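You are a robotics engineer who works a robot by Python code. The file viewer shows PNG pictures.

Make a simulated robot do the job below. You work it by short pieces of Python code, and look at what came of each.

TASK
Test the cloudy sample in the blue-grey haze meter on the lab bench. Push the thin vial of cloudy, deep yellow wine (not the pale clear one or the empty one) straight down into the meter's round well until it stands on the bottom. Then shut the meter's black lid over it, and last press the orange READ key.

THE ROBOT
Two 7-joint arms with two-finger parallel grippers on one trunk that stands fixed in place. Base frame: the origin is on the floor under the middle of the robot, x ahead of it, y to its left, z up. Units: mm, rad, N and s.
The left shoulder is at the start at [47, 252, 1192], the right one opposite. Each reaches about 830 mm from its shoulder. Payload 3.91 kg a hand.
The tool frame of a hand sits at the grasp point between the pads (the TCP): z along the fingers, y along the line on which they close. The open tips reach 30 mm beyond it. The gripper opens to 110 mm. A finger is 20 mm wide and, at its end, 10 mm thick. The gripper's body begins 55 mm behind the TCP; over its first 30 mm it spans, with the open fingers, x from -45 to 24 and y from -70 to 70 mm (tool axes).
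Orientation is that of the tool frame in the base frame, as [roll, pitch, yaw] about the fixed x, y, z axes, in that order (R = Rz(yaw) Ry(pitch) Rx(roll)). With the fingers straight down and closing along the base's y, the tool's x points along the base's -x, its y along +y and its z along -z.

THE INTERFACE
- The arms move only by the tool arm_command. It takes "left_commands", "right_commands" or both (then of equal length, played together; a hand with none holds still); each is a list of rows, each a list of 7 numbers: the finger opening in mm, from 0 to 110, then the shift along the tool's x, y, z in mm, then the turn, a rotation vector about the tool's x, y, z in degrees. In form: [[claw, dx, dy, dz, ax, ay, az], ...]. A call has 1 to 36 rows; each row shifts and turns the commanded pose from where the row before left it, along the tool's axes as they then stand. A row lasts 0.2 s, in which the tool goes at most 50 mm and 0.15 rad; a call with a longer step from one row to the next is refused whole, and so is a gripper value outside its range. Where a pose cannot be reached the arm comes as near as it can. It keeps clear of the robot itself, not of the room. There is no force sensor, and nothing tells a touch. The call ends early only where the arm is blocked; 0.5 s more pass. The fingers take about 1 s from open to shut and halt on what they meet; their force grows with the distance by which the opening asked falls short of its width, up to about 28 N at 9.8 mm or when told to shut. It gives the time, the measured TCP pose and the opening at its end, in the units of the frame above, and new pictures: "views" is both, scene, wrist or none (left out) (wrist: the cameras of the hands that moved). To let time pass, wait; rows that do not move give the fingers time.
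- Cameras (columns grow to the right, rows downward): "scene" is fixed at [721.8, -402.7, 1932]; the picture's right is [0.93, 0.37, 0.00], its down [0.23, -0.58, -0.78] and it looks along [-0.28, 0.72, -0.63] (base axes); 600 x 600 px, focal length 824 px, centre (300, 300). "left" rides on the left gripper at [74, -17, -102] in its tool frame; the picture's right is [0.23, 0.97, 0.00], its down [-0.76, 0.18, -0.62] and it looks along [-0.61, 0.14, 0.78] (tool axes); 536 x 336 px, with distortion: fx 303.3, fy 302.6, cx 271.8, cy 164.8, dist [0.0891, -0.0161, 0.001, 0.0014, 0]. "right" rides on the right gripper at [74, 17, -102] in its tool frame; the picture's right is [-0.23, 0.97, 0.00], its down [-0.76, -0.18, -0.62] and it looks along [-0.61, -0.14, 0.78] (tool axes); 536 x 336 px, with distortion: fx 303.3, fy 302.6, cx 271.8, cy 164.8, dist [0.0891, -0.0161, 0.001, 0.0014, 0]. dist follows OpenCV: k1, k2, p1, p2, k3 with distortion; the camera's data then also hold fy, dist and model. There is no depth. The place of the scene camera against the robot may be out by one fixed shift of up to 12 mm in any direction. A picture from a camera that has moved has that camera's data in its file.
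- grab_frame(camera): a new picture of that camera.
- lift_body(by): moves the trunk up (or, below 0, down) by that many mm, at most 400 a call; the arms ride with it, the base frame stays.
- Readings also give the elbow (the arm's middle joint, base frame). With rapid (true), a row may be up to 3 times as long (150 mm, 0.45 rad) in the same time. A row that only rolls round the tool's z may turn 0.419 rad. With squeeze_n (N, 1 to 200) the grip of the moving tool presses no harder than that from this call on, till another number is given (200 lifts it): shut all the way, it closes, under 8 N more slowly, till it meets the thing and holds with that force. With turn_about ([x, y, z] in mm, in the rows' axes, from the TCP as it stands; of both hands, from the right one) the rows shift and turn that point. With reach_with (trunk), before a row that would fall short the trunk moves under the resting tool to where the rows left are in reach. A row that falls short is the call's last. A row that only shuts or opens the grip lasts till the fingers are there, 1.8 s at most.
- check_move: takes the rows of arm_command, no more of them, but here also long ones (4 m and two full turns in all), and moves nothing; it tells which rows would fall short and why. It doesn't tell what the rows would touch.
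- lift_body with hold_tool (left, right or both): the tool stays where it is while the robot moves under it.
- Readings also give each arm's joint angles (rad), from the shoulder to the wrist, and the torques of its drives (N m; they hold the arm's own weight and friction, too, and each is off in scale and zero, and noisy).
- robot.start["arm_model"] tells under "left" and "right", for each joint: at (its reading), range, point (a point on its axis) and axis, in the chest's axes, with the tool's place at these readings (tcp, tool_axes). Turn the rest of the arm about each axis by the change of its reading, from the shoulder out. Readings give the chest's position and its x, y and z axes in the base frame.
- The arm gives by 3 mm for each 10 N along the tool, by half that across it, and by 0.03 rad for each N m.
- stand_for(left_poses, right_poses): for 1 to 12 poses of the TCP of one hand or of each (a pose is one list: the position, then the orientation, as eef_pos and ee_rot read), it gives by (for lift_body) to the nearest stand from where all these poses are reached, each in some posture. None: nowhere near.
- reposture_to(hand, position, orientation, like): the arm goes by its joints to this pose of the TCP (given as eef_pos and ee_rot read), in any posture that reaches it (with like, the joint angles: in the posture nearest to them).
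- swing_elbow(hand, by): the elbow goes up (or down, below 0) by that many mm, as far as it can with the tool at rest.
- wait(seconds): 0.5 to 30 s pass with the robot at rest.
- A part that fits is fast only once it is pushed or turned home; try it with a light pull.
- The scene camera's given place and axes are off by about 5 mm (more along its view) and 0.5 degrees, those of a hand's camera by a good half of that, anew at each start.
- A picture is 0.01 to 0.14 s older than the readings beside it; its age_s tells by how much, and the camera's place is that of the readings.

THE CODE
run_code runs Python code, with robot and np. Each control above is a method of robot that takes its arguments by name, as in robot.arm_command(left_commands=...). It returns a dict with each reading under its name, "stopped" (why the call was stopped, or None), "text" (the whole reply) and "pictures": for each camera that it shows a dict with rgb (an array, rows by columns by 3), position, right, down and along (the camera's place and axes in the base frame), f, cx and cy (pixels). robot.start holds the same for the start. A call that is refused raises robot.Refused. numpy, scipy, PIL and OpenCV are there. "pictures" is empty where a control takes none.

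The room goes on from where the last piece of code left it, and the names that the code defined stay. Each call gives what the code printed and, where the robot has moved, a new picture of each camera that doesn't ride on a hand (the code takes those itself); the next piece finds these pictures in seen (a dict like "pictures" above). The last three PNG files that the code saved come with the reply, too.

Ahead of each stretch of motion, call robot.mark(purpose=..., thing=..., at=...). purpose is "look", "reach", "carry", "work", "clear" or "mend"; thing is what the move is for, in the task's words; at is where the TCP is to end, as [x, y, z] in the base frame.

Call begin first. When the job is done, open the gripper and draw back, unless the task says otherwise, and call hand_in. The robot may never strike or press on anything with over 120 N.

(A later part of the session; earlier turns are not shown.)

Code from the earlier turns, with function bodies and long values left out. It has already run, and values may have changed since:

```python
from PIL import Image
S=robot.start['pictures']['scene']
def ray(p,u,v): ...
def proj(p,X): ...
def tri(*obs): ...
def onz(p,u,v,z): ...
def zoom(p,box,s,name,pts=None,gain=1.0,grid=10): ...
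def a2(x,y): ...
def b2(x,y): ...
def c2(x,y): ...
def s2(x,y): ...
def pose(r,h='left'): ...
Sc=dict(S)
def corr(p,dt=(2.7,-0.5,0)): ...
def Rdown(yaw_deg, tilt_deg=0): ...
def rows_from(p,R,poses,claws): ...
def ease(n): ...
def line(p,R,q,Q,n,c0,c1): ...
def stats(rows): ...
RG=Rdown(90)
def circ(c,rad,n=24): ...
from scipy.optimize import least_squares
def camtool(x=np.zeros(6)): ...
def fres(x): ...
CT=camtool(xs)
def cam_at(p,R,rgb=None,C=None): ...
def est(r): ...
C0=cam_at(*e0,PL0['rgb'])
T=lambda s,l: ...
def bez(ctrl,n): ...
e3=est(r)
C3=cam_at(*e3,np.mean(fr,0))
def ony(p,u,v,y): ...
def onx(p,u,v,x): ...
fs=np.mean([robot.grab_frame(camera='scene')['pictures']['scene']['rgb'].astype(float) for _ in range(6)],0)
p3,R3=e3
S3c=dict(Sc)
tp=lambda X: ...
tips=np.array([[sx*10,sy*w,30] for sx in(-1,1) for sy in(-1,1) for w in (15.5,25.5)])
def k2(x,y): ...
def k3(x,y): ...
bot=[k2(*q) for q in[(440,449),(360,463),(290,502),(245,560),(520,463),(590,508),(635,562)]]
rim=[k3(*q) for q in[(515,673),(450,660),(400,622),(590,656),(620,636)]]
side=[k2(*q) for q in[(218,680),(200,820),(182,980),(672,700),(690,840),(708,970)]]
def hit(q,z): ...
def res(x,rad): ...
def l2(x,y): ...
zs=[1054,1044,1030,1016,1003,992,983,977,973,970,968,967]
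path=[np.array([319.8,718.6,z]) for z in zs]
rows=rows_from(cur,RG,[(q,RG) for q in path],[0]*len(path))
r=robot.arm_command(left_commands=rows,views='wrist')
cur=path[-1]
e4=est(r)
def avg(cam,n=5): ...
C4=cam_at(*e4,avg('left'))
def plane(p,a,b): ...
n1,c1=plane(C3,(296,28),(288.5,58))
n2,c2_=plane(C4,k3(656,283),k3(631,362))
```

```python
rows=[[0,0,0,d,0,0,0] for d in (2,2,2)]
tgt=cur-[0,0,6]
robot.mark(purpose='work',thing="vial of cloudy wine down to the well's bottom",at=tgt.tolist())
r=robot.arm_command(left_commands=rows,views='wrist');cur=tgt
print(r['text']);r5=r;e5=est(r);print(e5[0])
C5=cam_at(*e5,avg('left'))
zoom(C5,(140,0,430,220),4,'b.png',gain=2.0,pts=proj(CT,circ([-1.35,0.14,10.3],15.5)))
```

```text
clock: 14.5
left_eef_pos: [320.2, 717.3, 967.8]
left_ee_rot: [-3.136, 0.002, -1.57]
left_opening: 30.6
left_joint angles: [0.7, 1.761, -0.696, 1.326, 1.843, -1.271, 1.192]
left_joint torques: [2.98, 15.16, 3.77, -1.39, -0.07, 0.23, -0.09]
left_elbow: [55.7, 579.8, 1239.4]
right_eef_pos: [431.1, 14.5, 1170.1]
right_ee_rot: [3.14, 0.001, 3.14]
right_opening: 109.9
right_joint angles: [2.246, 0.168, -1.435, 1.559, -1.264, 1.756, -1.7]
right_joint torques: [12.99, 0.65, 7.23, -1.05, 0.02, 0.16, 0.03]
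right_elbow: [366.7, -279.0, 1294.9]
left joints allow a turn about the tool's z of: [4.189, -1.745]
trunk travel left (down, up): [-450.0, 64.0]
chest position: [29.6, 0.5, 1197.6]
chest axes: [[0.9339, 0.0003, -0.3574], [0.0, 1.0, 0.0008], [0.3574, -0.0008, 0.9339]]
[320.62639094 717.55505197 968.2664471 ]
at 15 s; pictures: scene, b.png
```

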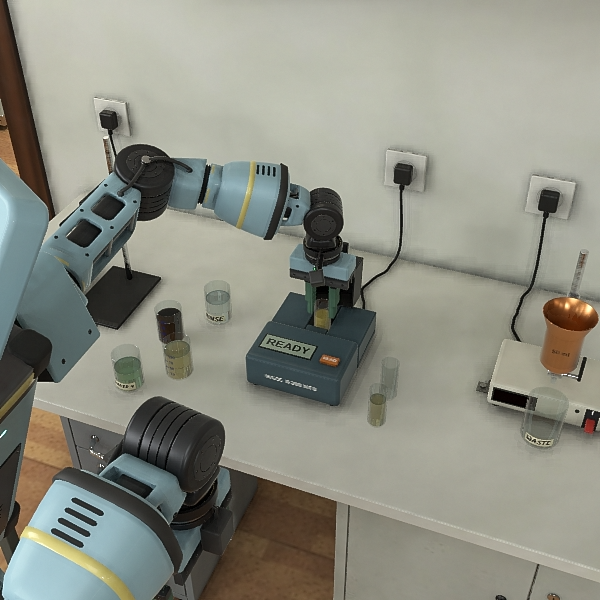

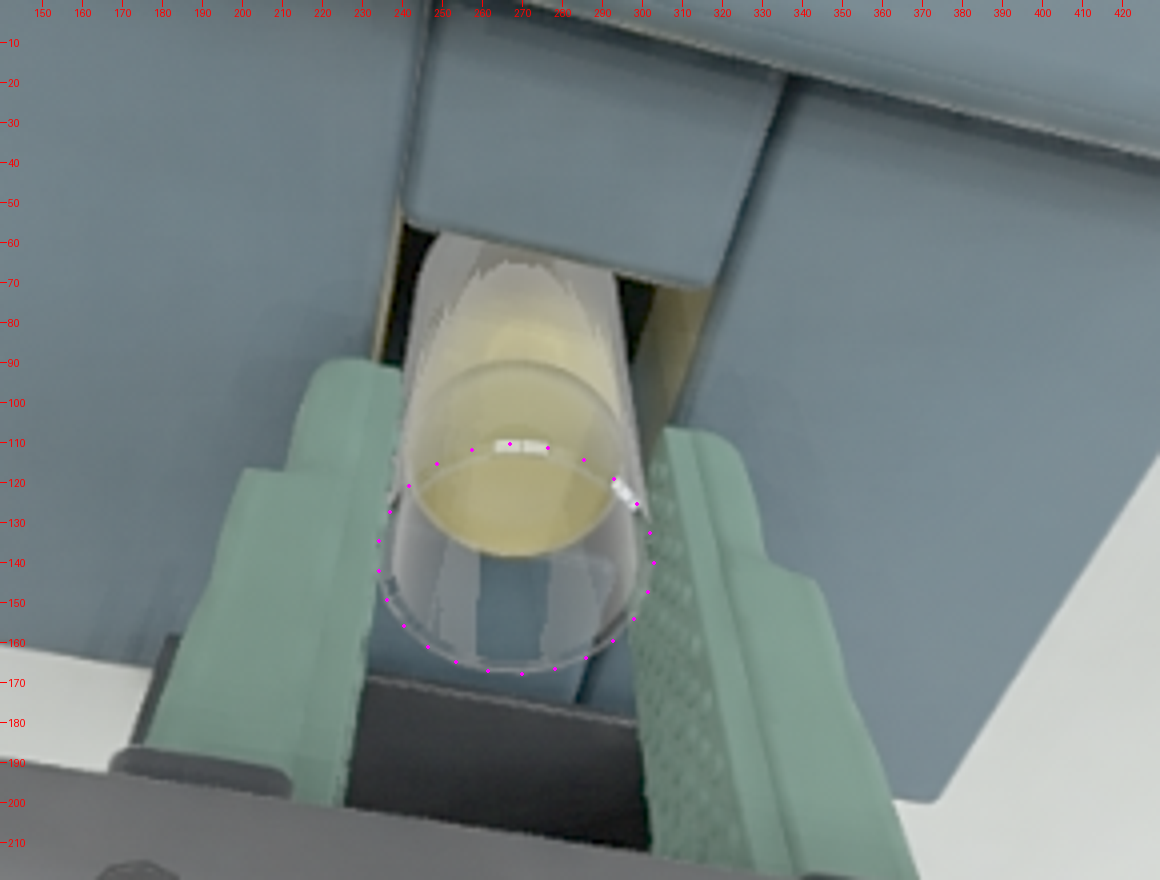

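```python
print('wall foot',onz(Sc,400,258,863),onz(Sc,470,272,863))
n1,c1=plane(C3,k3(362,690),k3(635,730));n2,c2_=plane(Sc,l2(160,288),l2(603,388))
print('front wall rim edge',np.linalg.solve(np.array([n1,n2,[1,0,0]]),[c1,c2_,320]))
n1,c1=plane(C4,k3(370,677),k3(635,720));n2,c2_=plane(Sc,l2(150,650),l2(580,745))
print('back wall rim edge',np.linalg.solve(np.array([n1,n2,[1,0,0]]),[c1,c2_,320]))
print('corner near hinge',tri((C3,*k3(267,390)),(C4,*k3(165,635))))
for x in (362,363,364):
    print(x,[onx(Sc,*l2(*q),x) for q in[(580,745),(603,388),(682,260),(660,622)]],onx(Sc,*l2(160,288),640-x),onx(Sc,*l2(250,165),640-x))
for w in (11,12,13):
    print(w,'tab R',[onx(Sc,*l2(*q),320+w) for q in[(538,105),(527,130),(520,240),(533,225)]],'L',[onx(Sc,*l2(*q),320-w) for q in[(403,80),(390,103),(388,212)]])
zoom(S,(322,232,368,275),20,'a.png',gain=2.0)
zoom(C3,(170,80,240,190),9,'b.png',gain=2.4)
zoom(C4,(150,140,320,225),6,'c.png',gain=2.4)
```

```text
wall foot [ 386.3 1037.7  863. ] [ 540.4 1043.4  863. ]
front wall rim edge [ 320.          772.12485566 1008.02489299]
back wall rim edge [320.         764.73160379 927.24508101]
corner near hinge (array([364.5, 767.2, 923.2]), [0.1, 0.1])
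362 [array([362. , 776.7, 918.4]), array([ 362. ,  779.6, 1002.5]), array([362. , 827.6, 999.6]), array([362. , 827.1, 911.4])] [ 278.   767.  1011.7] [ 278.   815.7 1008. ]
363 [array([363. , 773.4, 921.2]), array([ 363. ,  776.3, 1005.1]), array([ 363. ,  824.1, 1002.2]), array([363. , 823.7, 914.3])] [ 277.   769.7 1009.7] [ 277.   818.5 1005.9]
364 [array([364., 770., 924.]), array([ 364. ,  773. , 1007.6]), array([ 364. ,  820.7, 1004.8]), array([364. , 820.2, 917.1])] [ 276.   772.3 1007.6] [ 276.   821.3 1003.8]
11 tab R [array([ 331. ,  830.1, 1026.2]), array([ 331. ,  823.8, 1024.5]), array([331. , 822.4, 999.7]), array([331. , 830.3, 997.9])] L [array([ 309. ,  814.3, 1036.6]), array([ 309.,  807., 1036.]), array([ 309. ,  807.8, 1010.2])]
12 tab R [array([ 332. ,  826.9, 1028.6]), array([ 332. ,  820.6, 1026.8]), array([ 332. ,  819.2, 1002.1]), array([ 332. ,  827.1, 1000.3])] L [array([ 308. ,  817.3, 1034.4]), array([ 308. ,  810. , 1033.9]), array([ 308. ,  810.8, 1008. ])]
13 tab R [array([ 333. ,  823.7, 1030.9]), array([ 333. ,  817.5, 1029.2]), array([ 333. ,  816.1, 1004.4]), array([ 333. ,  823.9, 1002.7])] L [array([ 307. ,  820.2, 1032.3]), array([ 307. ,  812.9, 1031.7]), array([ 307. ,  813.8, 1005.7])]
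at 15 s; pictures: a.png, b.png, c.png
```

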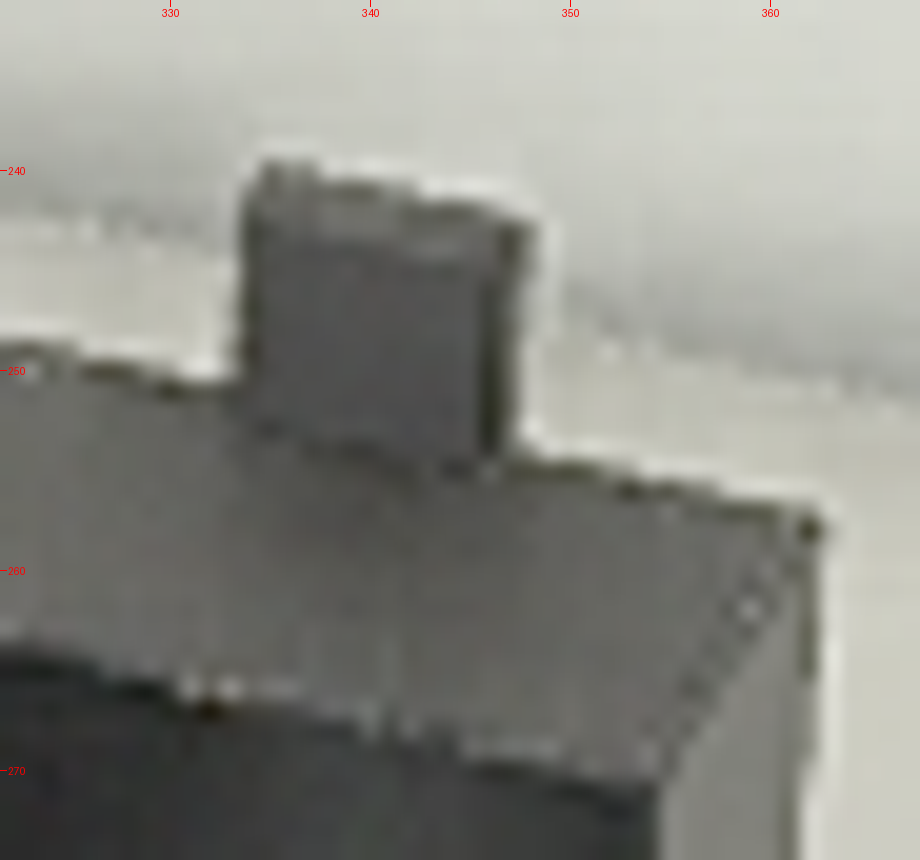

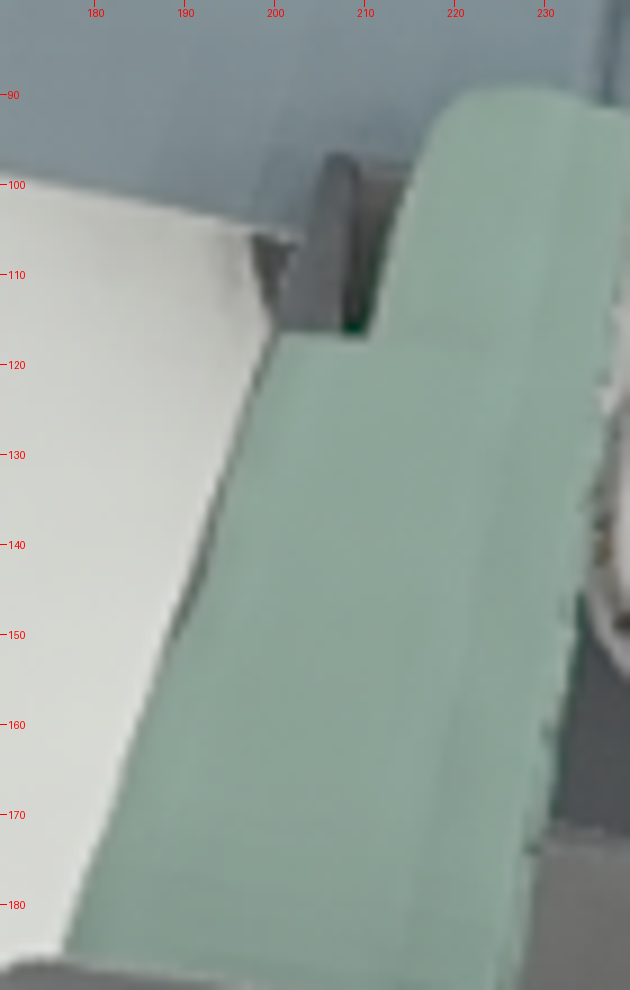

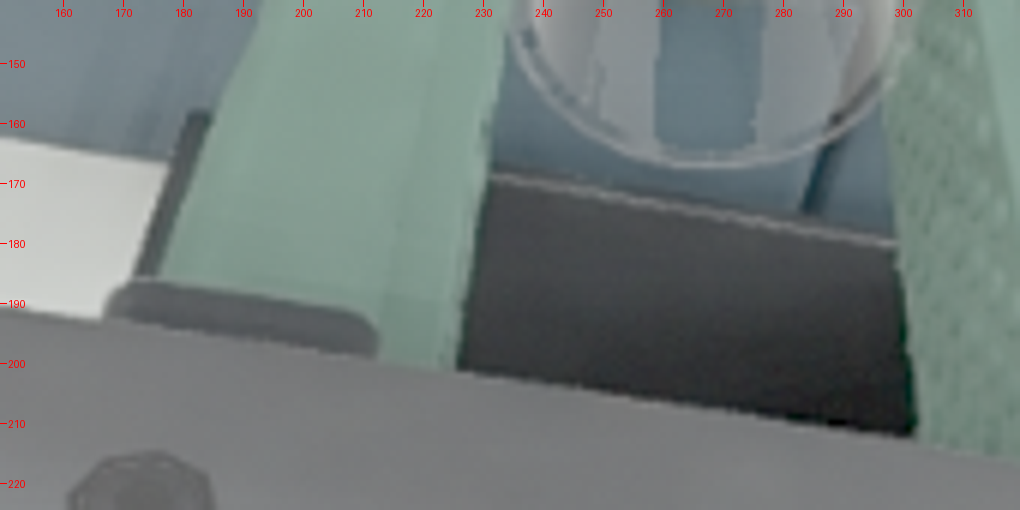

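```python
robot.mark(purpose='clear',thing='vial of cloudy wine, standing in the well',at=[320,718.6,968])
r=robot.arm_command(left_commands=[[0,0,0,-3,0,0,0],[0,0,0,-3,0,0,0],[48,0,0,0,0,0,0]],views='none')
print(r['left_eef_pos'],r['left_opening'],r['left_joint torques'],r['stopped'])
cur=cur+[0,0,6]+np.array([0.2,-0.3,0.7])
tgt=np.array([320,818,1074.])
path=bez([cur,[320,718,1060],[320,718,1085],[320,790,1090],[320,818,1090],tgt],11)
print(path.round(0))
rows=rows_from(cur,RG,[(q,RG) for q in path],[48]*len(path));stats(rows)
ck=robot.check_move(left_commands=rows+[[48,0,0,35,0,0,0]])['text'];print(ck)
if r['left_opening']>44 and 'every row' in ck:
    robot.mark(purpose='reach',thing="tab of the meter's black lid",at=tgt.tolist())
    r=robot.arm_command(left_commands=rows,views='wrist');cur=tgt
    print(r['text']);r6=r;e6=est(r);print(e6[0])
    C6=cam_at(*e6,avg('left'))
    zoom(C6,(140,0,430,220),4,'b.png',gain=2.0)
```

```text
[319.3, 719.2, 966.1] 47.7 [6.07, 20.25, 6.6, -3.03, -0.15, -0.12, -0.06] None
[[ 320.  718.  972.]
 [ 320.  718.  983.]
 [ 320.  719. 1001.]
 [ 320.  720. 1024.]
 [ 320.  727. 1050.]
 [ 320.  743. 1071.]
 [ 320.  767. 1082.]
 [ 320.  790. 1085.]
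 [ 320.  808. 1084.]
 [ 320.  817. 1078.]
 [ 320.  818. 1074.]]
11 rows; max step 27.2 max turn 0.0
every row is in reach
clock: 18.2
left_eef_pos: [320.0, 819.5, 1074.4]
left_ee_rot: [3.141, 0.0, -1.57]
left_opening: 47.7
left_joint angles: [-0.396, 1.892, 0.302, 0.525, 2.098, -1.546, 0.686]
left_joint torques: [9.77, 16.68, 2.36, -3.78, -0.09, 0.15, 0.01]
left_elbow: [145.1, 565.1, 1255.3]
right_eef_pos: [432.0, 16.3, 1170.8]
right_ee_rot: [-3.141, 0.001, 3.14]
right_opening: 109.9
right_joint angles: [2.232, 0.168, -1.442, 1.559, -1.267, 1.749, -1.703]
right_joint torques: [13.77, 0.9, 7.77, -0.55, 0.03, 0.16, 0.04]
right_elbow: [363.5, -276.9, 1297.8]
left joints allow a turn about the tool's z of: [3.665, -2.269]
trunk travel left (down, up): [-450.0, 64.0]
chest position: [27.4, -0.3, 1201.0]
chest axes: [[0.9369, 0.0, -0.3496], [0.0, 1.0, 0.0], [0.3496, 0.0, 0.9369]]
[ 319.51503357  819.71085949 1074.74966402]
at 18 s; pictures: scene, b.png
```

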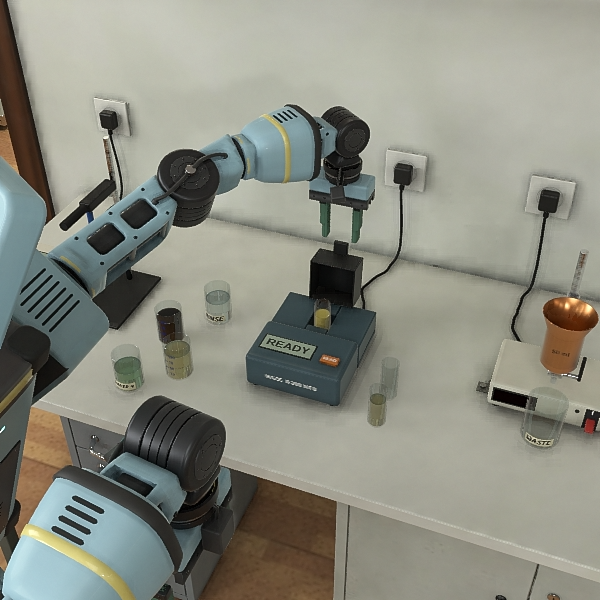

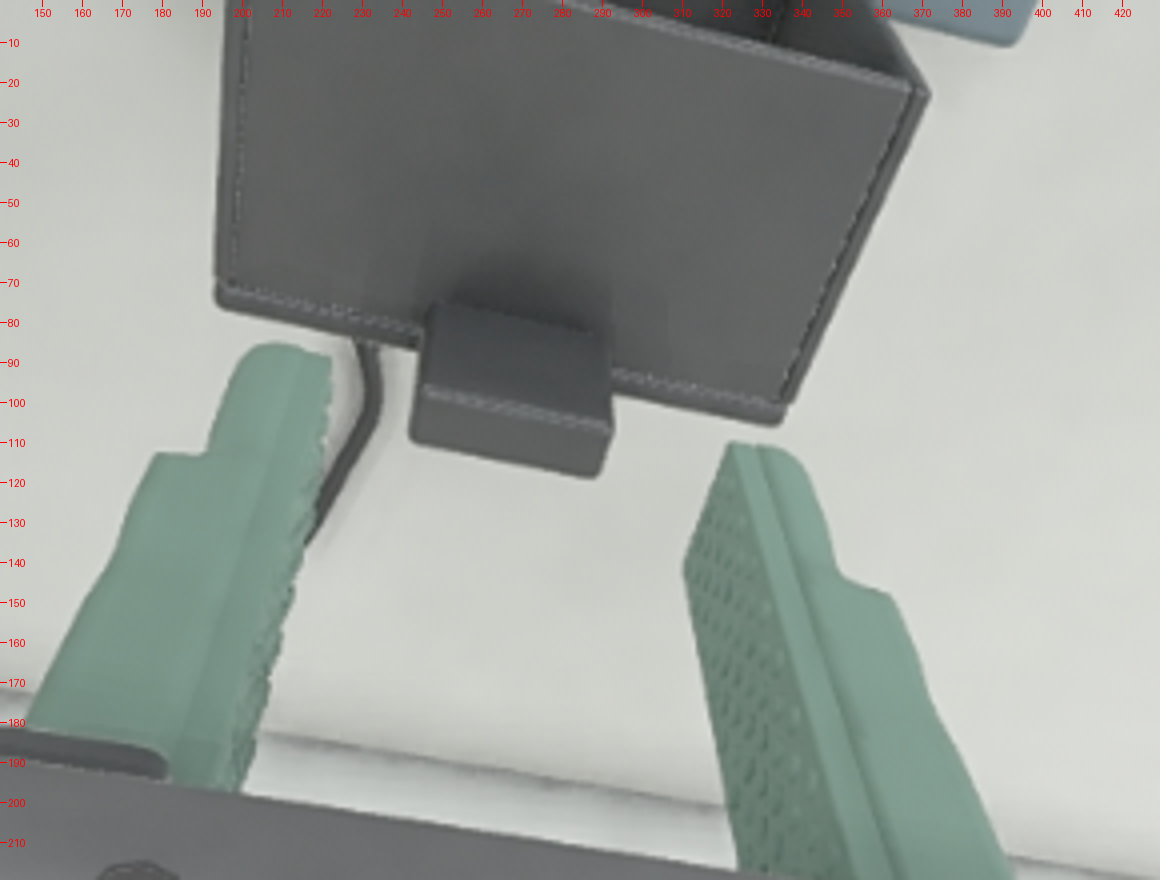

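```python
def t2(x,y): return (322+x/20-.5,232+y/20-.5)
for n,a,b in[('tab top back R',(407,440),(533,222)),('tab top back L',(599,481),(262,158)),('tab top front R',(422,388),(505,262)),('tab top front L',(614,428),(243,212)),('tab foot R',(435,300),(500,470)),('tab foot L',(605,335),(235,412))]:
    print(n,tri((C6,*k3(*a)),(Sc,*t2(*b))))
print('lid back R',tri((C6,*k3(213,306)),(Sc,*l2(682,260))),'back L',tri((C6,*k3(780,428)),(Sc,*l2(250,165))),'front L',tri((C6,*k3(931,93)),(Sc,*l2(160,288))))
S6=dict(Sc);S6['rgb']=avg('scene')
p6,R6=e6
tips=np.array([[sx*10,sy*w,30] for sx in(-1,1) for sy in(-1,1) for w in (24,34)])
zoom(S6,(295,215,375,345),9,'a.png',gain=1.8,pts=proj(Sc,np.r_[p6+tips@R6.T,circ([320,719.5,958],15.5)]))
```

```text
tab top back R (array([ 332.5,  828. , 1026.9]), [1.1, 1.1])
tab top back L (array([ 304.7,  828.9, 1026.3]), [1.0, 1.0])
tab top front R (array([ 332.1,  819.9, 1027.3]), [0.7, 0.7])
tab top front L (array([ 305.1,  821.1, 1025.2]), [0.5, 0.5])
tab foot R (array([ 332.7,  817.2, 1004.8]), [0.1, 0.1])
tab foot L (array([ 306.6,  816.5, 1005.2]), [0.6, 0.6])
lid back R (array([ 363.6,  826.2, 1001.6]), [1.3, 1.3]) back L (array([273.7, 828.6, 998.2]), [0.3, 0.3]) front L (array([ 274.6,  776. , 1004.8]), [0.1, 0.1])
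at 18 s; pictures: a.png
```

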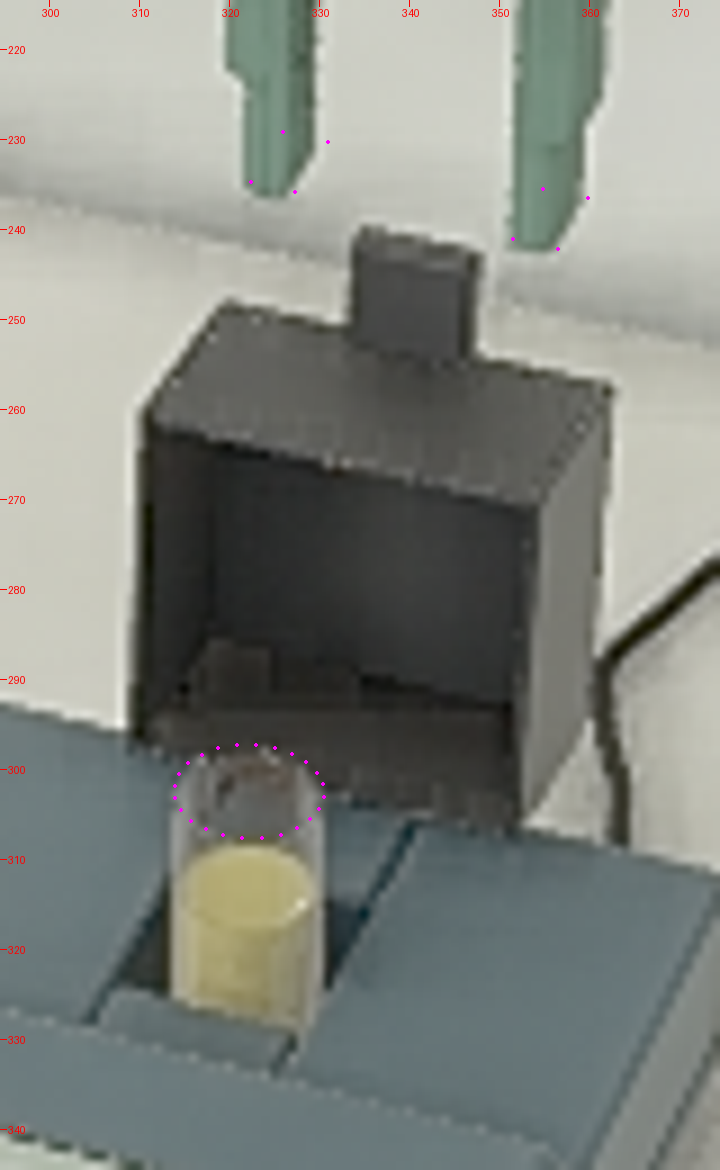

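```python
cur=np.array([319.7,818.7,1074.4])
g=np.array([319.2,821.6,1040.0])
ps,cs=line(cur,RG,g,RG,4,48,40)
rows=rows_from(cur,RG,ps,cs)+[[0,0,0,0,0,0,0]]
H=np.array([767.5,918.5]);off=21.0
rel=np.array([g[1],g[2]-off])-H;rad=np.linalg.norm(rel);a0=np.arctan2(rel[1],rel[0])
arc=[np.array([319.4,H[0]+rad*np.cos(a),H[1]+rad*np.sin(a)+off]) for a in a0+np.radians(95.5)*ease(17)]
arows=rows_from(g,RG,[(q,RG) for q in arc],[0]*len(arc));stats(arows);print(arc[-1])
ck=robot.check_move(left_commands=rows+arows)['text'];print(ck)
assert 'every row' in ck
robot.mark(purpose='reach',thing="tab of the meter's black lid",at=g.tolist())
r=robot.arm_command(left_commands=rows,squeeze_n=6,views='wrist');cur=g
print(r['left_eef_pos'],r['left_opening'],r['left_joint torques'],r['stopped'])
e7=est(r);C7=cam_at(*e7,r['pictures']['left']['rgb']);zoom(C7,(140,0,430,220),4,'a.png',gain=2.0)
if 22<r['left_opening']<30 and r['stopped'] is None:
    robot.mark(purpose='work',thing="shut the meter's black lid",at=arc[-1].tolist())
    r=robot.arm_command(left_commands=arows,views='wrist');cur=arc[-1]
    print(r['text']);r8=r;e8=est(r);print(e8[0])
    C8=cam_at(*e8,avg('left'));zoom(C8,(120,0,430,220),4,'b.png',gain=2.0)
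    S8=dict(Sc);S8['rgb']=avg('scene');zoom(S8,(265,255,385,375),8,'c.png',gain=1.8)
```

```text
17 rows; max step 17.5 max turn 0.0
[319.4        662.27742685 983.7184362 ]
every row is in reach
[321.7, 822.0, 1040.9] 27.7 [9.27, 15.56, 2.53, -4.43, -0.27, -0.47, 0.02] None
clock: 24.2
left_eef_pos: [319.2, 660.2, 983.3]
left_ee_rot: [3.141, 0.0, -1.57]
left_opening: 28.0
left_joint angles: [0.75, 1.876, -0.754, 1.592, 1.868, -1.22, 1.372]
left_joint torques: [4.83, 19.58, 5.92, -3.0, -0.35, -0.51, -0.03]
left_elbow: [37.1, 577.5, 1269.4]
right_eef_pos: [432.2, 16.2, 1170.6]
right_ee_rot: [-3.141, 0.001, 3.14]
right_opening: 109.9
right_joint angles: [2.253, 0.166, -1.429, 1.557, -1.26, 1.761, -1.698]
right_joint torques: [13.89, 1.37, 7.38, -0.97, -0.01, 0.19, 0.04]
right_elbow: [365.3, -278.4, 1291.4]
left joints allow a turn about the tool's z of: [4.363, -2.094]
trunk travel left (down, up): [-450.0, 64.0]
chest position: [30.0, -0.2, 1194.8]
chest axes: [[0.9317, 0.0, -0.3633], [0.0, 1.0, 0.0001], [0.3633, -0.0001, 0.9317]]
[319.20620995 660.64648518 983.69075839]
at 24 s; pictures: scene, a.png, b.png, c.png
```

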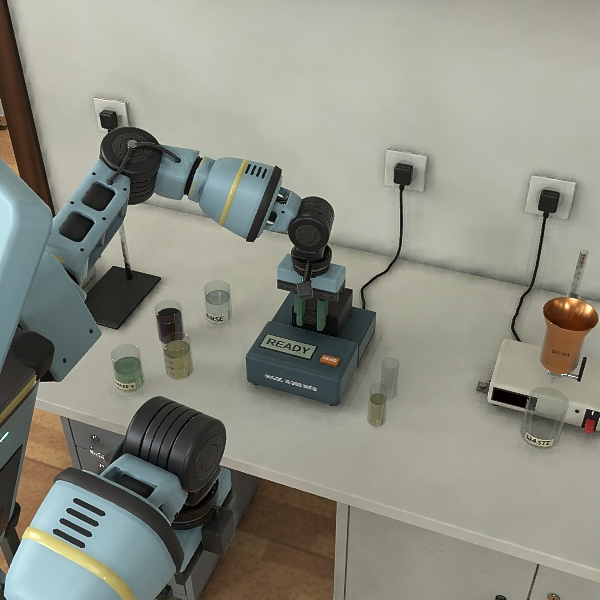

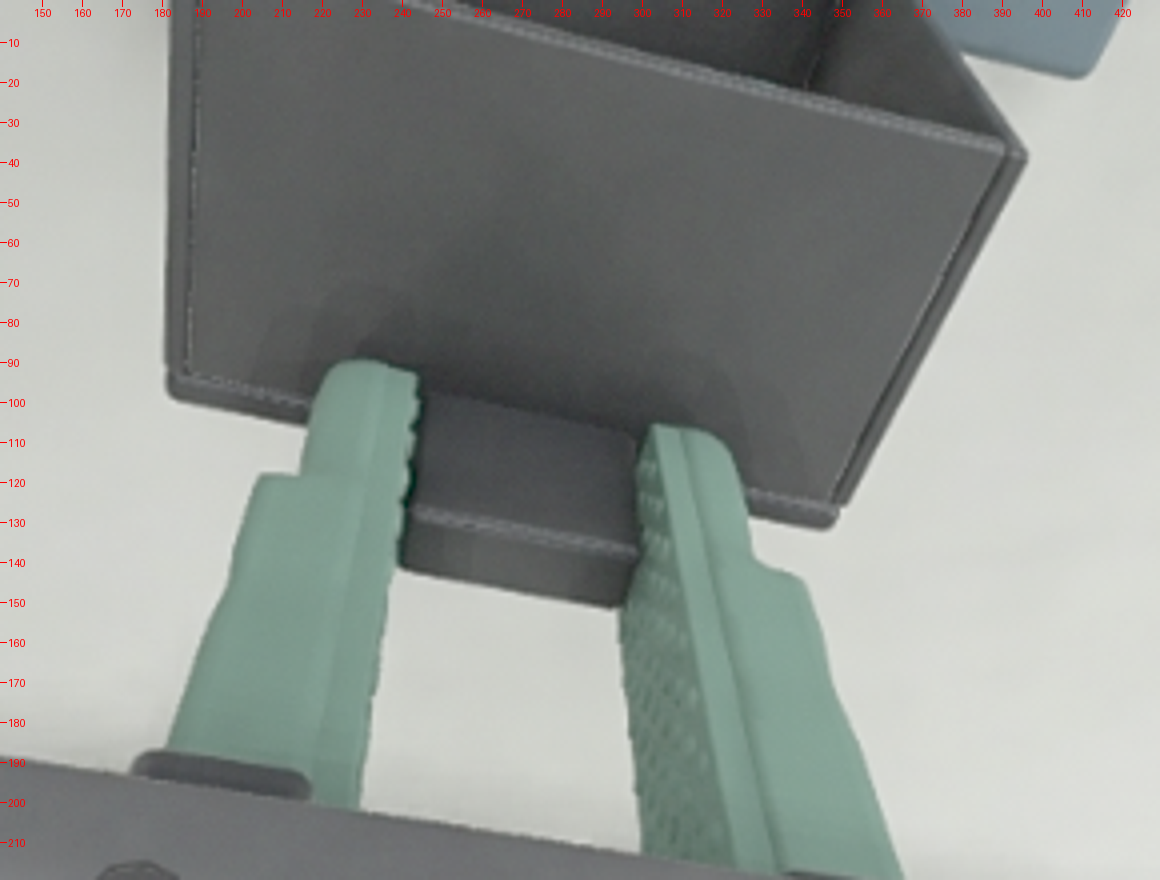

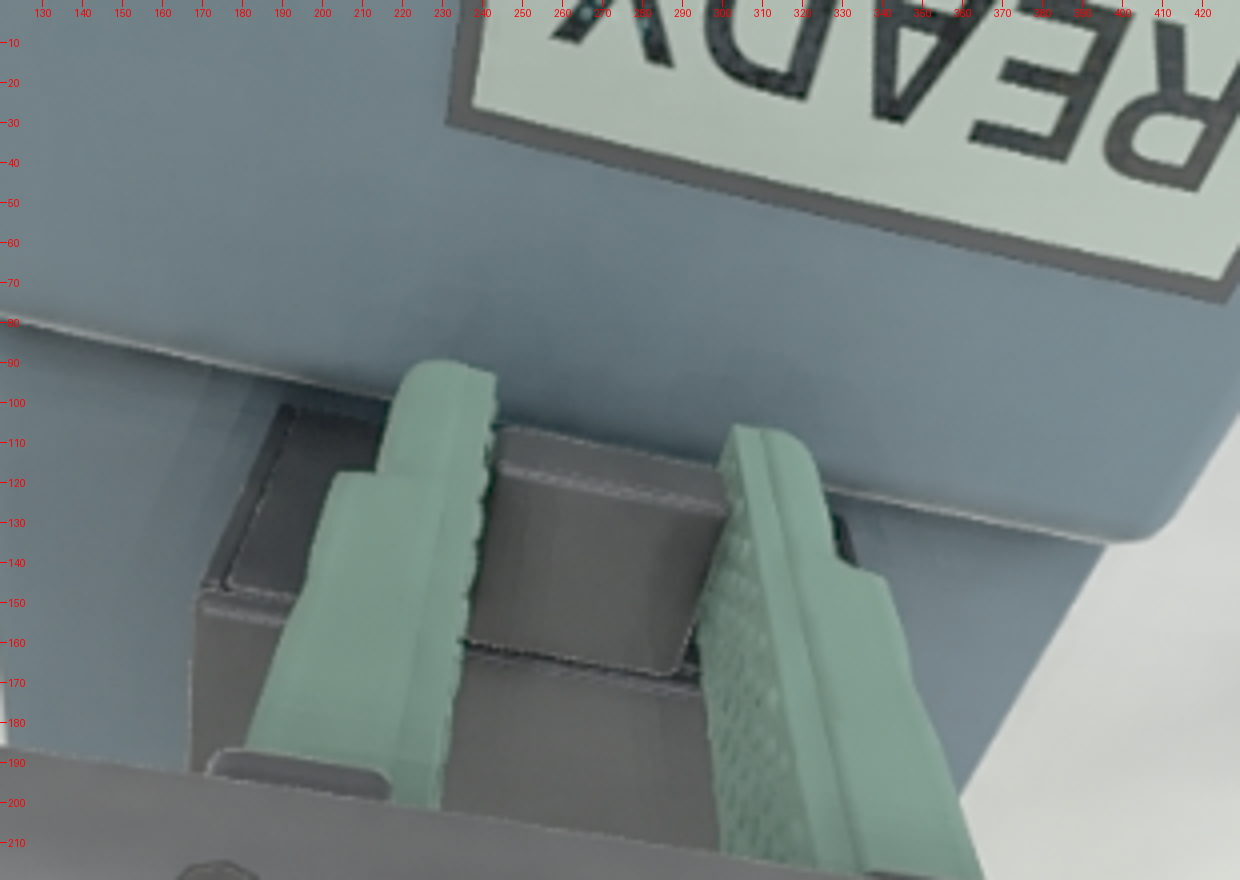

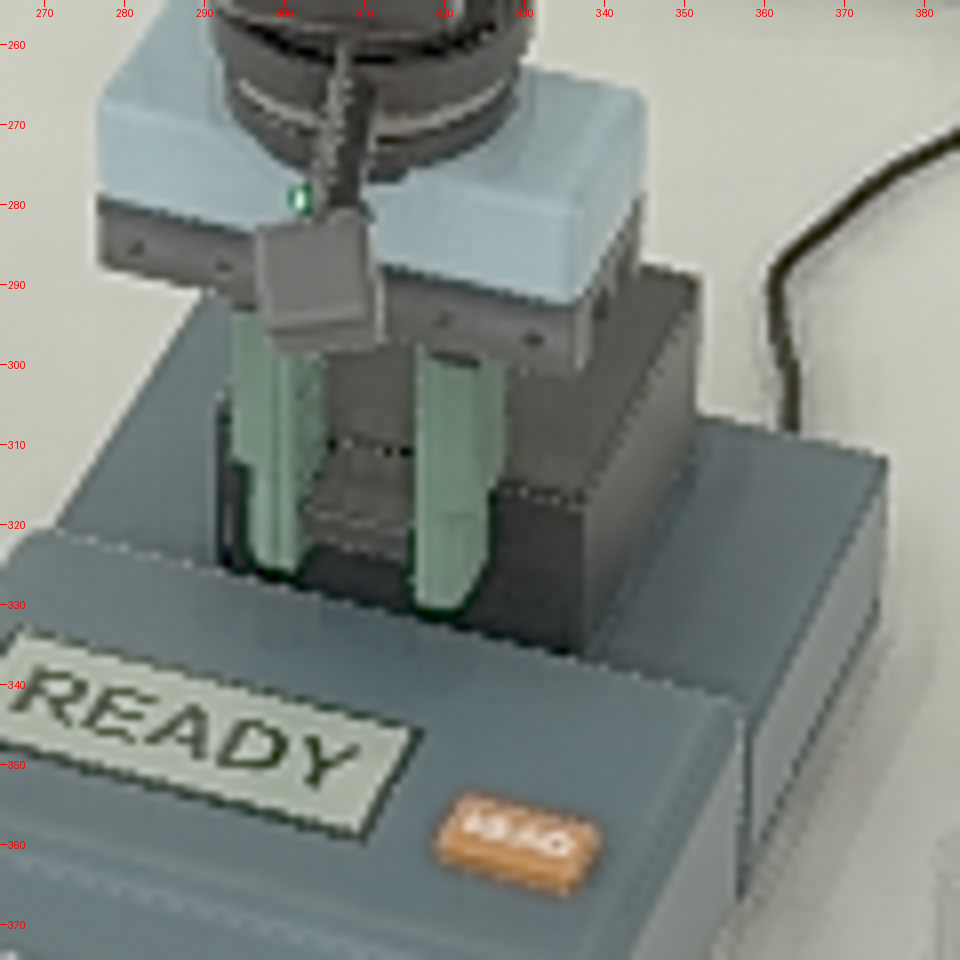

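```python
def m2(x,y): return (265+x/8-.5,255+y/8-.5)
def n2_(x,y): return (120+x/4-.5,y/4-.5)
for x in(364,365):
    print([onx(Sc,*m2(*q),x) for q in[(585,497),(700,276),(586,655),(698,440)]])
print('front top R',tri((C8,*n2_(197,598)),(Sc,*m2(585,497))),'front bottom R',tri((C8,*n2_(281,405)),(Sc,*m2(586,655))))
print('front bottom on deck',onz(C8,*n2_(281,405),918),onz(C8,*n2_(843,513),918))
print('disp BR',tri((C8,*n2_(445,125)),(Sc,*m2(424,730)),(C0,*b2(672,245))))
print('key top corners')
for a,b in[((458,793),(523,318)),((602,822),(437,477)),((578,872),(360,462)),((437,842),(440,295))]:
    print(tri((Sc,*m2(*a)),(C0,*b2(*b))))
zoom(S8,(325,280,365,345),16,'c.png',gain=2.2)
Image.fromarray((255*(C8['rgb']/255)**0.6).astype(np.uint8)).resize((1072,672),Image.LANCZOS).save('left.png')
```

```text
[array([364. , 680.4, 967.4]), array([364. , 761.1, 972.1]), array([364. , 685.6, 915.6]), array([364. , 766.3, 918.2])]
[array([365. , 677.4, 970.1]), array([365. , 757.8, 974.8]), array([365. , 682.5, 918.4]), array([365. , 762.9, 921. ])]
front top R (array([363.8, 681.3, 966.9]), [0.2, 0.2]) front bottom R (array([364.6, 681.1, 918.7]), [1.0, 1.0])
front bottom on deck [364.  680.6 918. ] [274.6 679.5 918. ]
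disp BR (array([345.7, 629.5, 933.1]), [2.1, 0.9, 2.6])
key top corners
(array([362.7, 602.8, 942.8]), [0.2, 0.2])
(array([394.8, 604.7, 942.5]), [0.8, 0.8])
(array([395.1, 588.6, 942. ]), [0.6, 0.6])
(array([362.9, 587.4, 940.9]), [0.5, 0.5])
at 24 s; pictures: c.png, left.png
```

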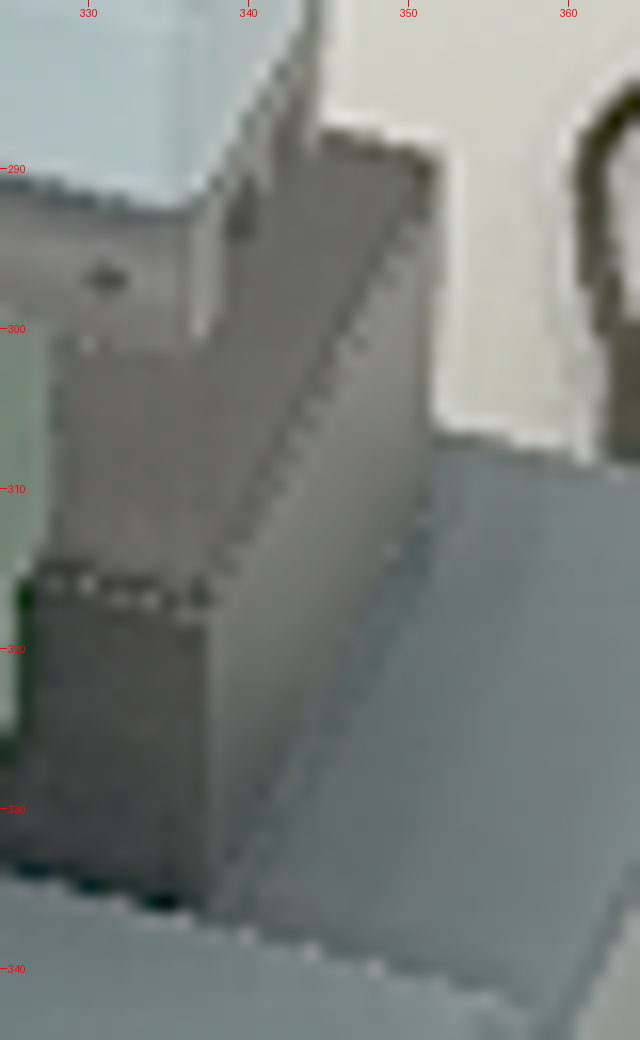

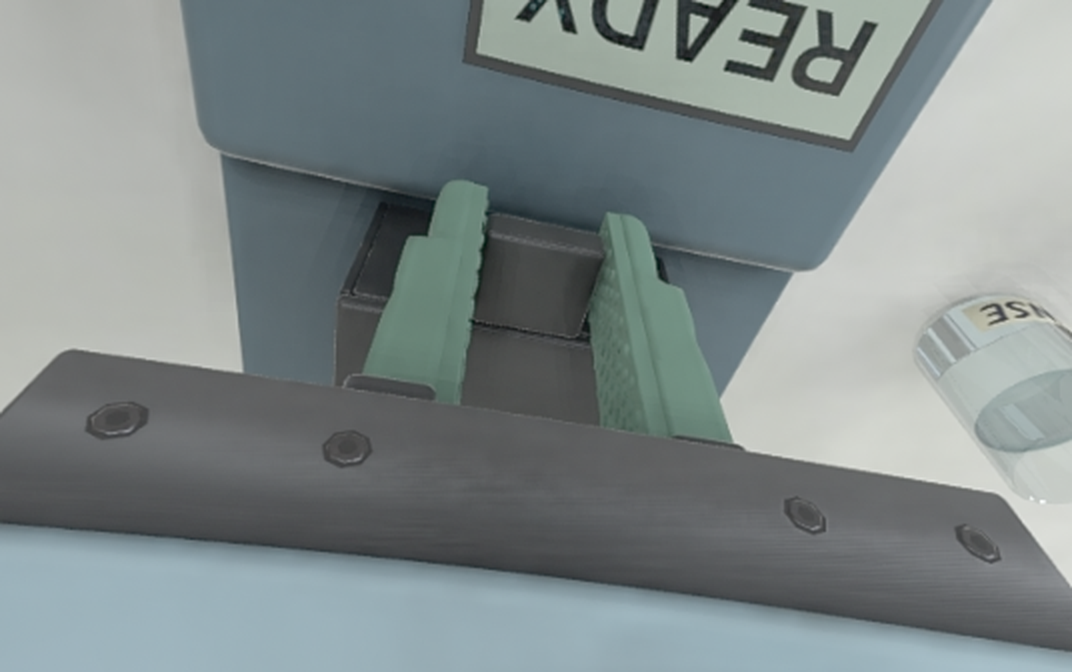

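```python
robot.mark(purpose='clear',thing="the meter's black lid, now shut",at=[319.3,661,983.6])
r=robot.arm_command(left_commands=[[44,0,0,0,0,0,0]],views='none')
print(r['left_eef_pos'],r['left_opening'],r['stopped'])
assert r['left_opening']>40
cur=np.array([319.4,661.3,983.6]);tgt=np.array([379,596,988.])
path=bez([cur,[319.4,630,1000],[322,605,1010],[379,596,1012],tgt],10)
cl=[44,44,44,44,36,26,16,7,0,0]
print(np.c_[path.round(0),cl])
rows=rows_from(cur,RG,[(q,RG) for q in path],cl);stats(rows)
robot.mark(purpose='reach',thing='orange READ key',at=tgt.tolist())
r=robot.arm_command(left_commands=rows,squeeze_n=20,views='wrist');cur=tgt
print(r['text']);r9=r;e9=est(r);print(e9[0])
C9=cam_at(*e9,avg('left'))
K=np.array([[362.8,587.5,942],[362.8,603.5,942],[395,604,942],[395,588,942]])
zoom(C9,(140,0,430,220),4,'b.png',gain=1.6,pts=proj(C9,K))
S9=dict(Sc);S9['rgb']=avg('scene');zoom(S9,(265,275,385,385),8,'c.png',gain=1.8)
```

```text
[319.0, 661.6, 983.3] 44.1 None
[[ 319.  659.  985.   44.]
 [ 320.  652.  988.   44.]
 [ 321.  641.  994.   44.]
 [ 325.  627. 1000.   44.]
 [ 336.  615. 1004.   36.]
 [ 350.  605. 1006.   26.]
 [ 364.  600. 1003.   16.]
 [ 375.  597.  997.    7.]
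 [ 379.  596.  991.    0.]
 [ 379.  596.  988.    0.]]
10 rows; max step 17.1 max turn 0.0
clock: 27.0
left_eef_pos: [379.6, 597.7, 986.5]
left_ee_rot: [3.139, 0.002, -1.57]
left_opening: 0.0
left_joint angles: [0.623, 1.642, -0.351, 1.651, 1.632, -1.468, 1.627]
left_joint torques: [8.66, 18.54, 6.18, 0.14, 0.11, 0.07, -0.02]
left_elbow: [73.1, 585.2, 1209.8]
right_eef_pos: [431.9, 16.3, 1170.8]
right_ee_rot: [-3.141, 0.001, 3.14]
right_opening: 109.9
right_joint angles: [2.253, 0.166, -1.429, 1.557, -1.26, 1.761, -1.698]
right_joint torques: [13.55, 1.54, 7.4, -0.58, -0.03, 0.21, 0.05]
right_elbow: [365.3, -278.4, 1291.4]
left joints allow a turn about the tool's z of: [4.538, -1.396]
trunk travel left (down, up): [-446.0, 69.0]
chest position: [29.7, -0.1, 1194.9]
chest axes: [[0.9318, 0.0, -0.3631], [0.0, 1.0, 0.0], [0.3631, 0.0, 0.9318]]
[379.73051316 598.48463358 987.15369578]
at 27 s; pictures: scene, b.png, c.png
```

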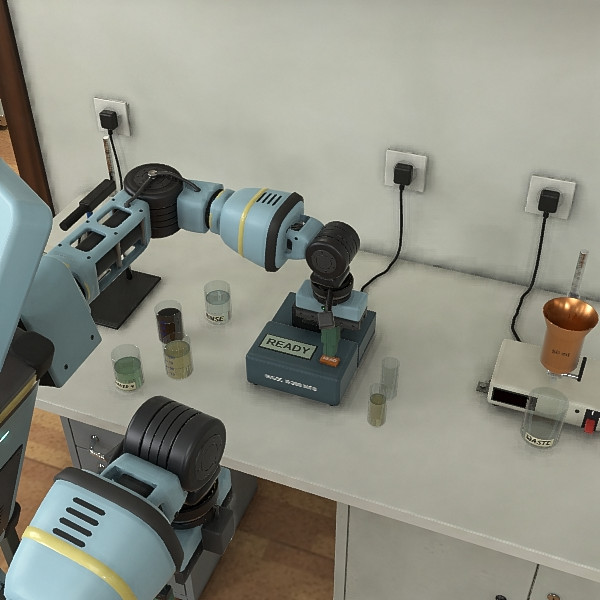

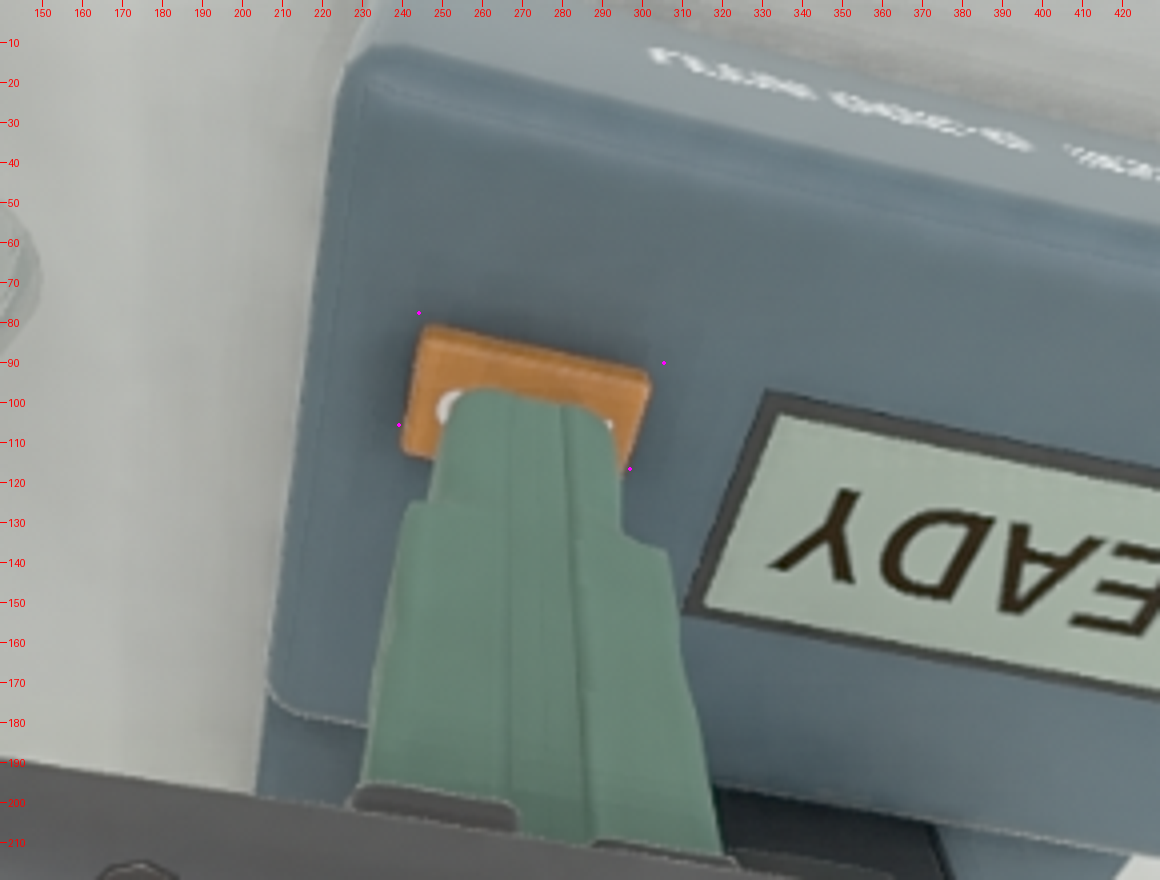

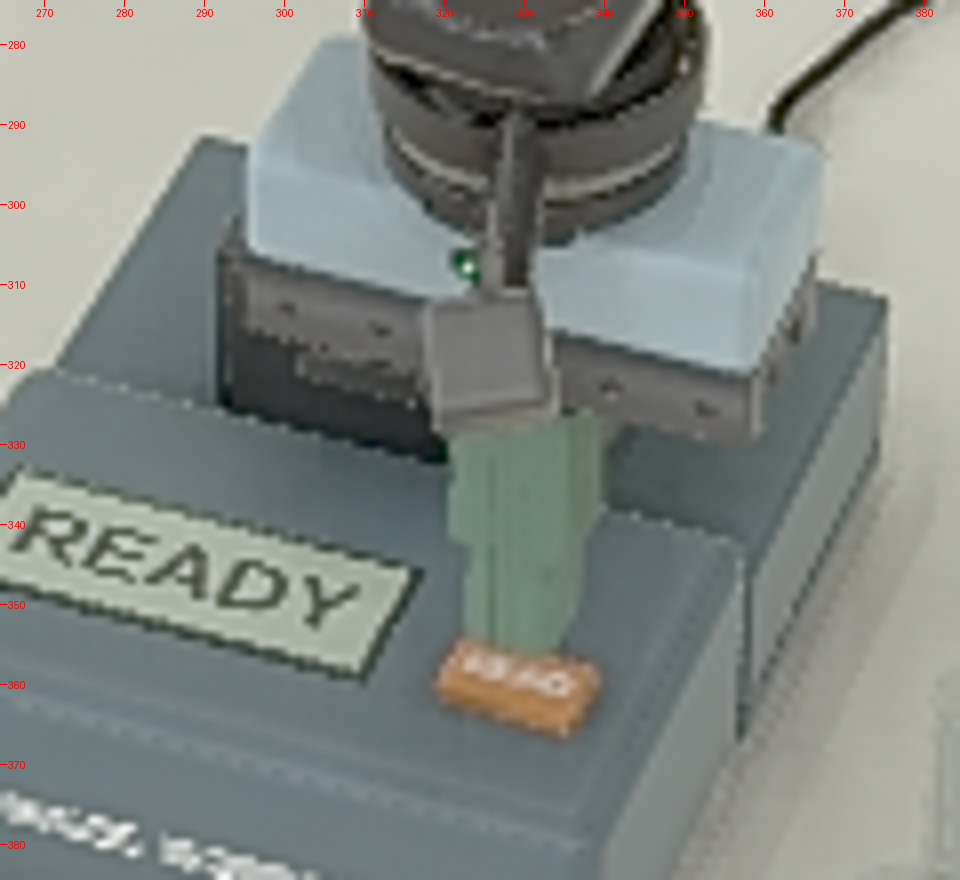

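```python
print(tri((C9,*k3(426,337)),(Sc,*m2(578,872)),(C0,*b2(360,462))),tri((C9,*k3(650,383)),(Sc,*m2(437,842)),(C0,*b2(440,295))))
cur=np.array([379.4,597.5,987.3])
path=[np.array([379.2,598,z]) for z in (983,977,972,968.5,966,964.5)]
rows=rows_from(cur,RG,[(q,RG) for q in path],[0]*len(path))
robot.mark(purpose='work',thing='press the orange READ key',at=path[-1].tolist())
r=robot.arm_command(left_commands=rows,views='wrist');cur=path[-1]
print(r['text']);e10=est(r);print(e10[0])
C10=cam_at(*e10,avg('left',2));zoom(C10,(140,0,536,240),3,'b.png',gain=1.6)
S10=dict(Sc);S10['rgb']=avg('scene',2);zoom(S10,(245,275,385,385),7,'c.png',gain=1.8)
```

```text
(array([394.6, 589.9, 941.3]), [1.6, 0.5, 1.4]) (array([362.9, 589.9, 939. ]), [1.9, 0.5, 1.8])
clock: 28.4
left_eef_pos: [379.2, 596.6, 966.6]
left_ee_rot: [-3.14, 0.003, -1.571]
left_opening: 0.0
left_joint angles: [0.604, 1.625, -0.377, 1.648, 1.611, -1.424, 1.628]
left_joint torques: [6.33, 15.63, 5.16, -0.35, -0.02, 0.15, -0.04]
left_elbow: [73.2, 587.0, 1201.0]
right_eef_pos: [431.5, 15.9, 1170.9]
right_ee_rot: [-3.141, 0.001, 3.14]
right_opening: 109.9
right_joint angles: [2.253, 0.166, -1.429, 1.557, -1.26, 1.759, -1.698]
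right_joint torques: [13.53, 1.13, 7.14, -0.76, -0.02, 0.13, -0.01]
right_elbow: [365.3, -278.4, 1291.4]
left joints allow a turn about the tool's z of: [4.538, -1.396]
trunk travel left (down, up): [-446.0, 69.0]
chest position: [30.3, -0.2, 1195.2]
chest axes: [[0.932, 0.0001, -0.3626], [0.0, 1.0, 0.0004], [0.3626, -0.0003, 0.932]]
[379.39864314 596.74823701 966.32694141]
at 28 s; pictures: scene, b.png, c.png
```

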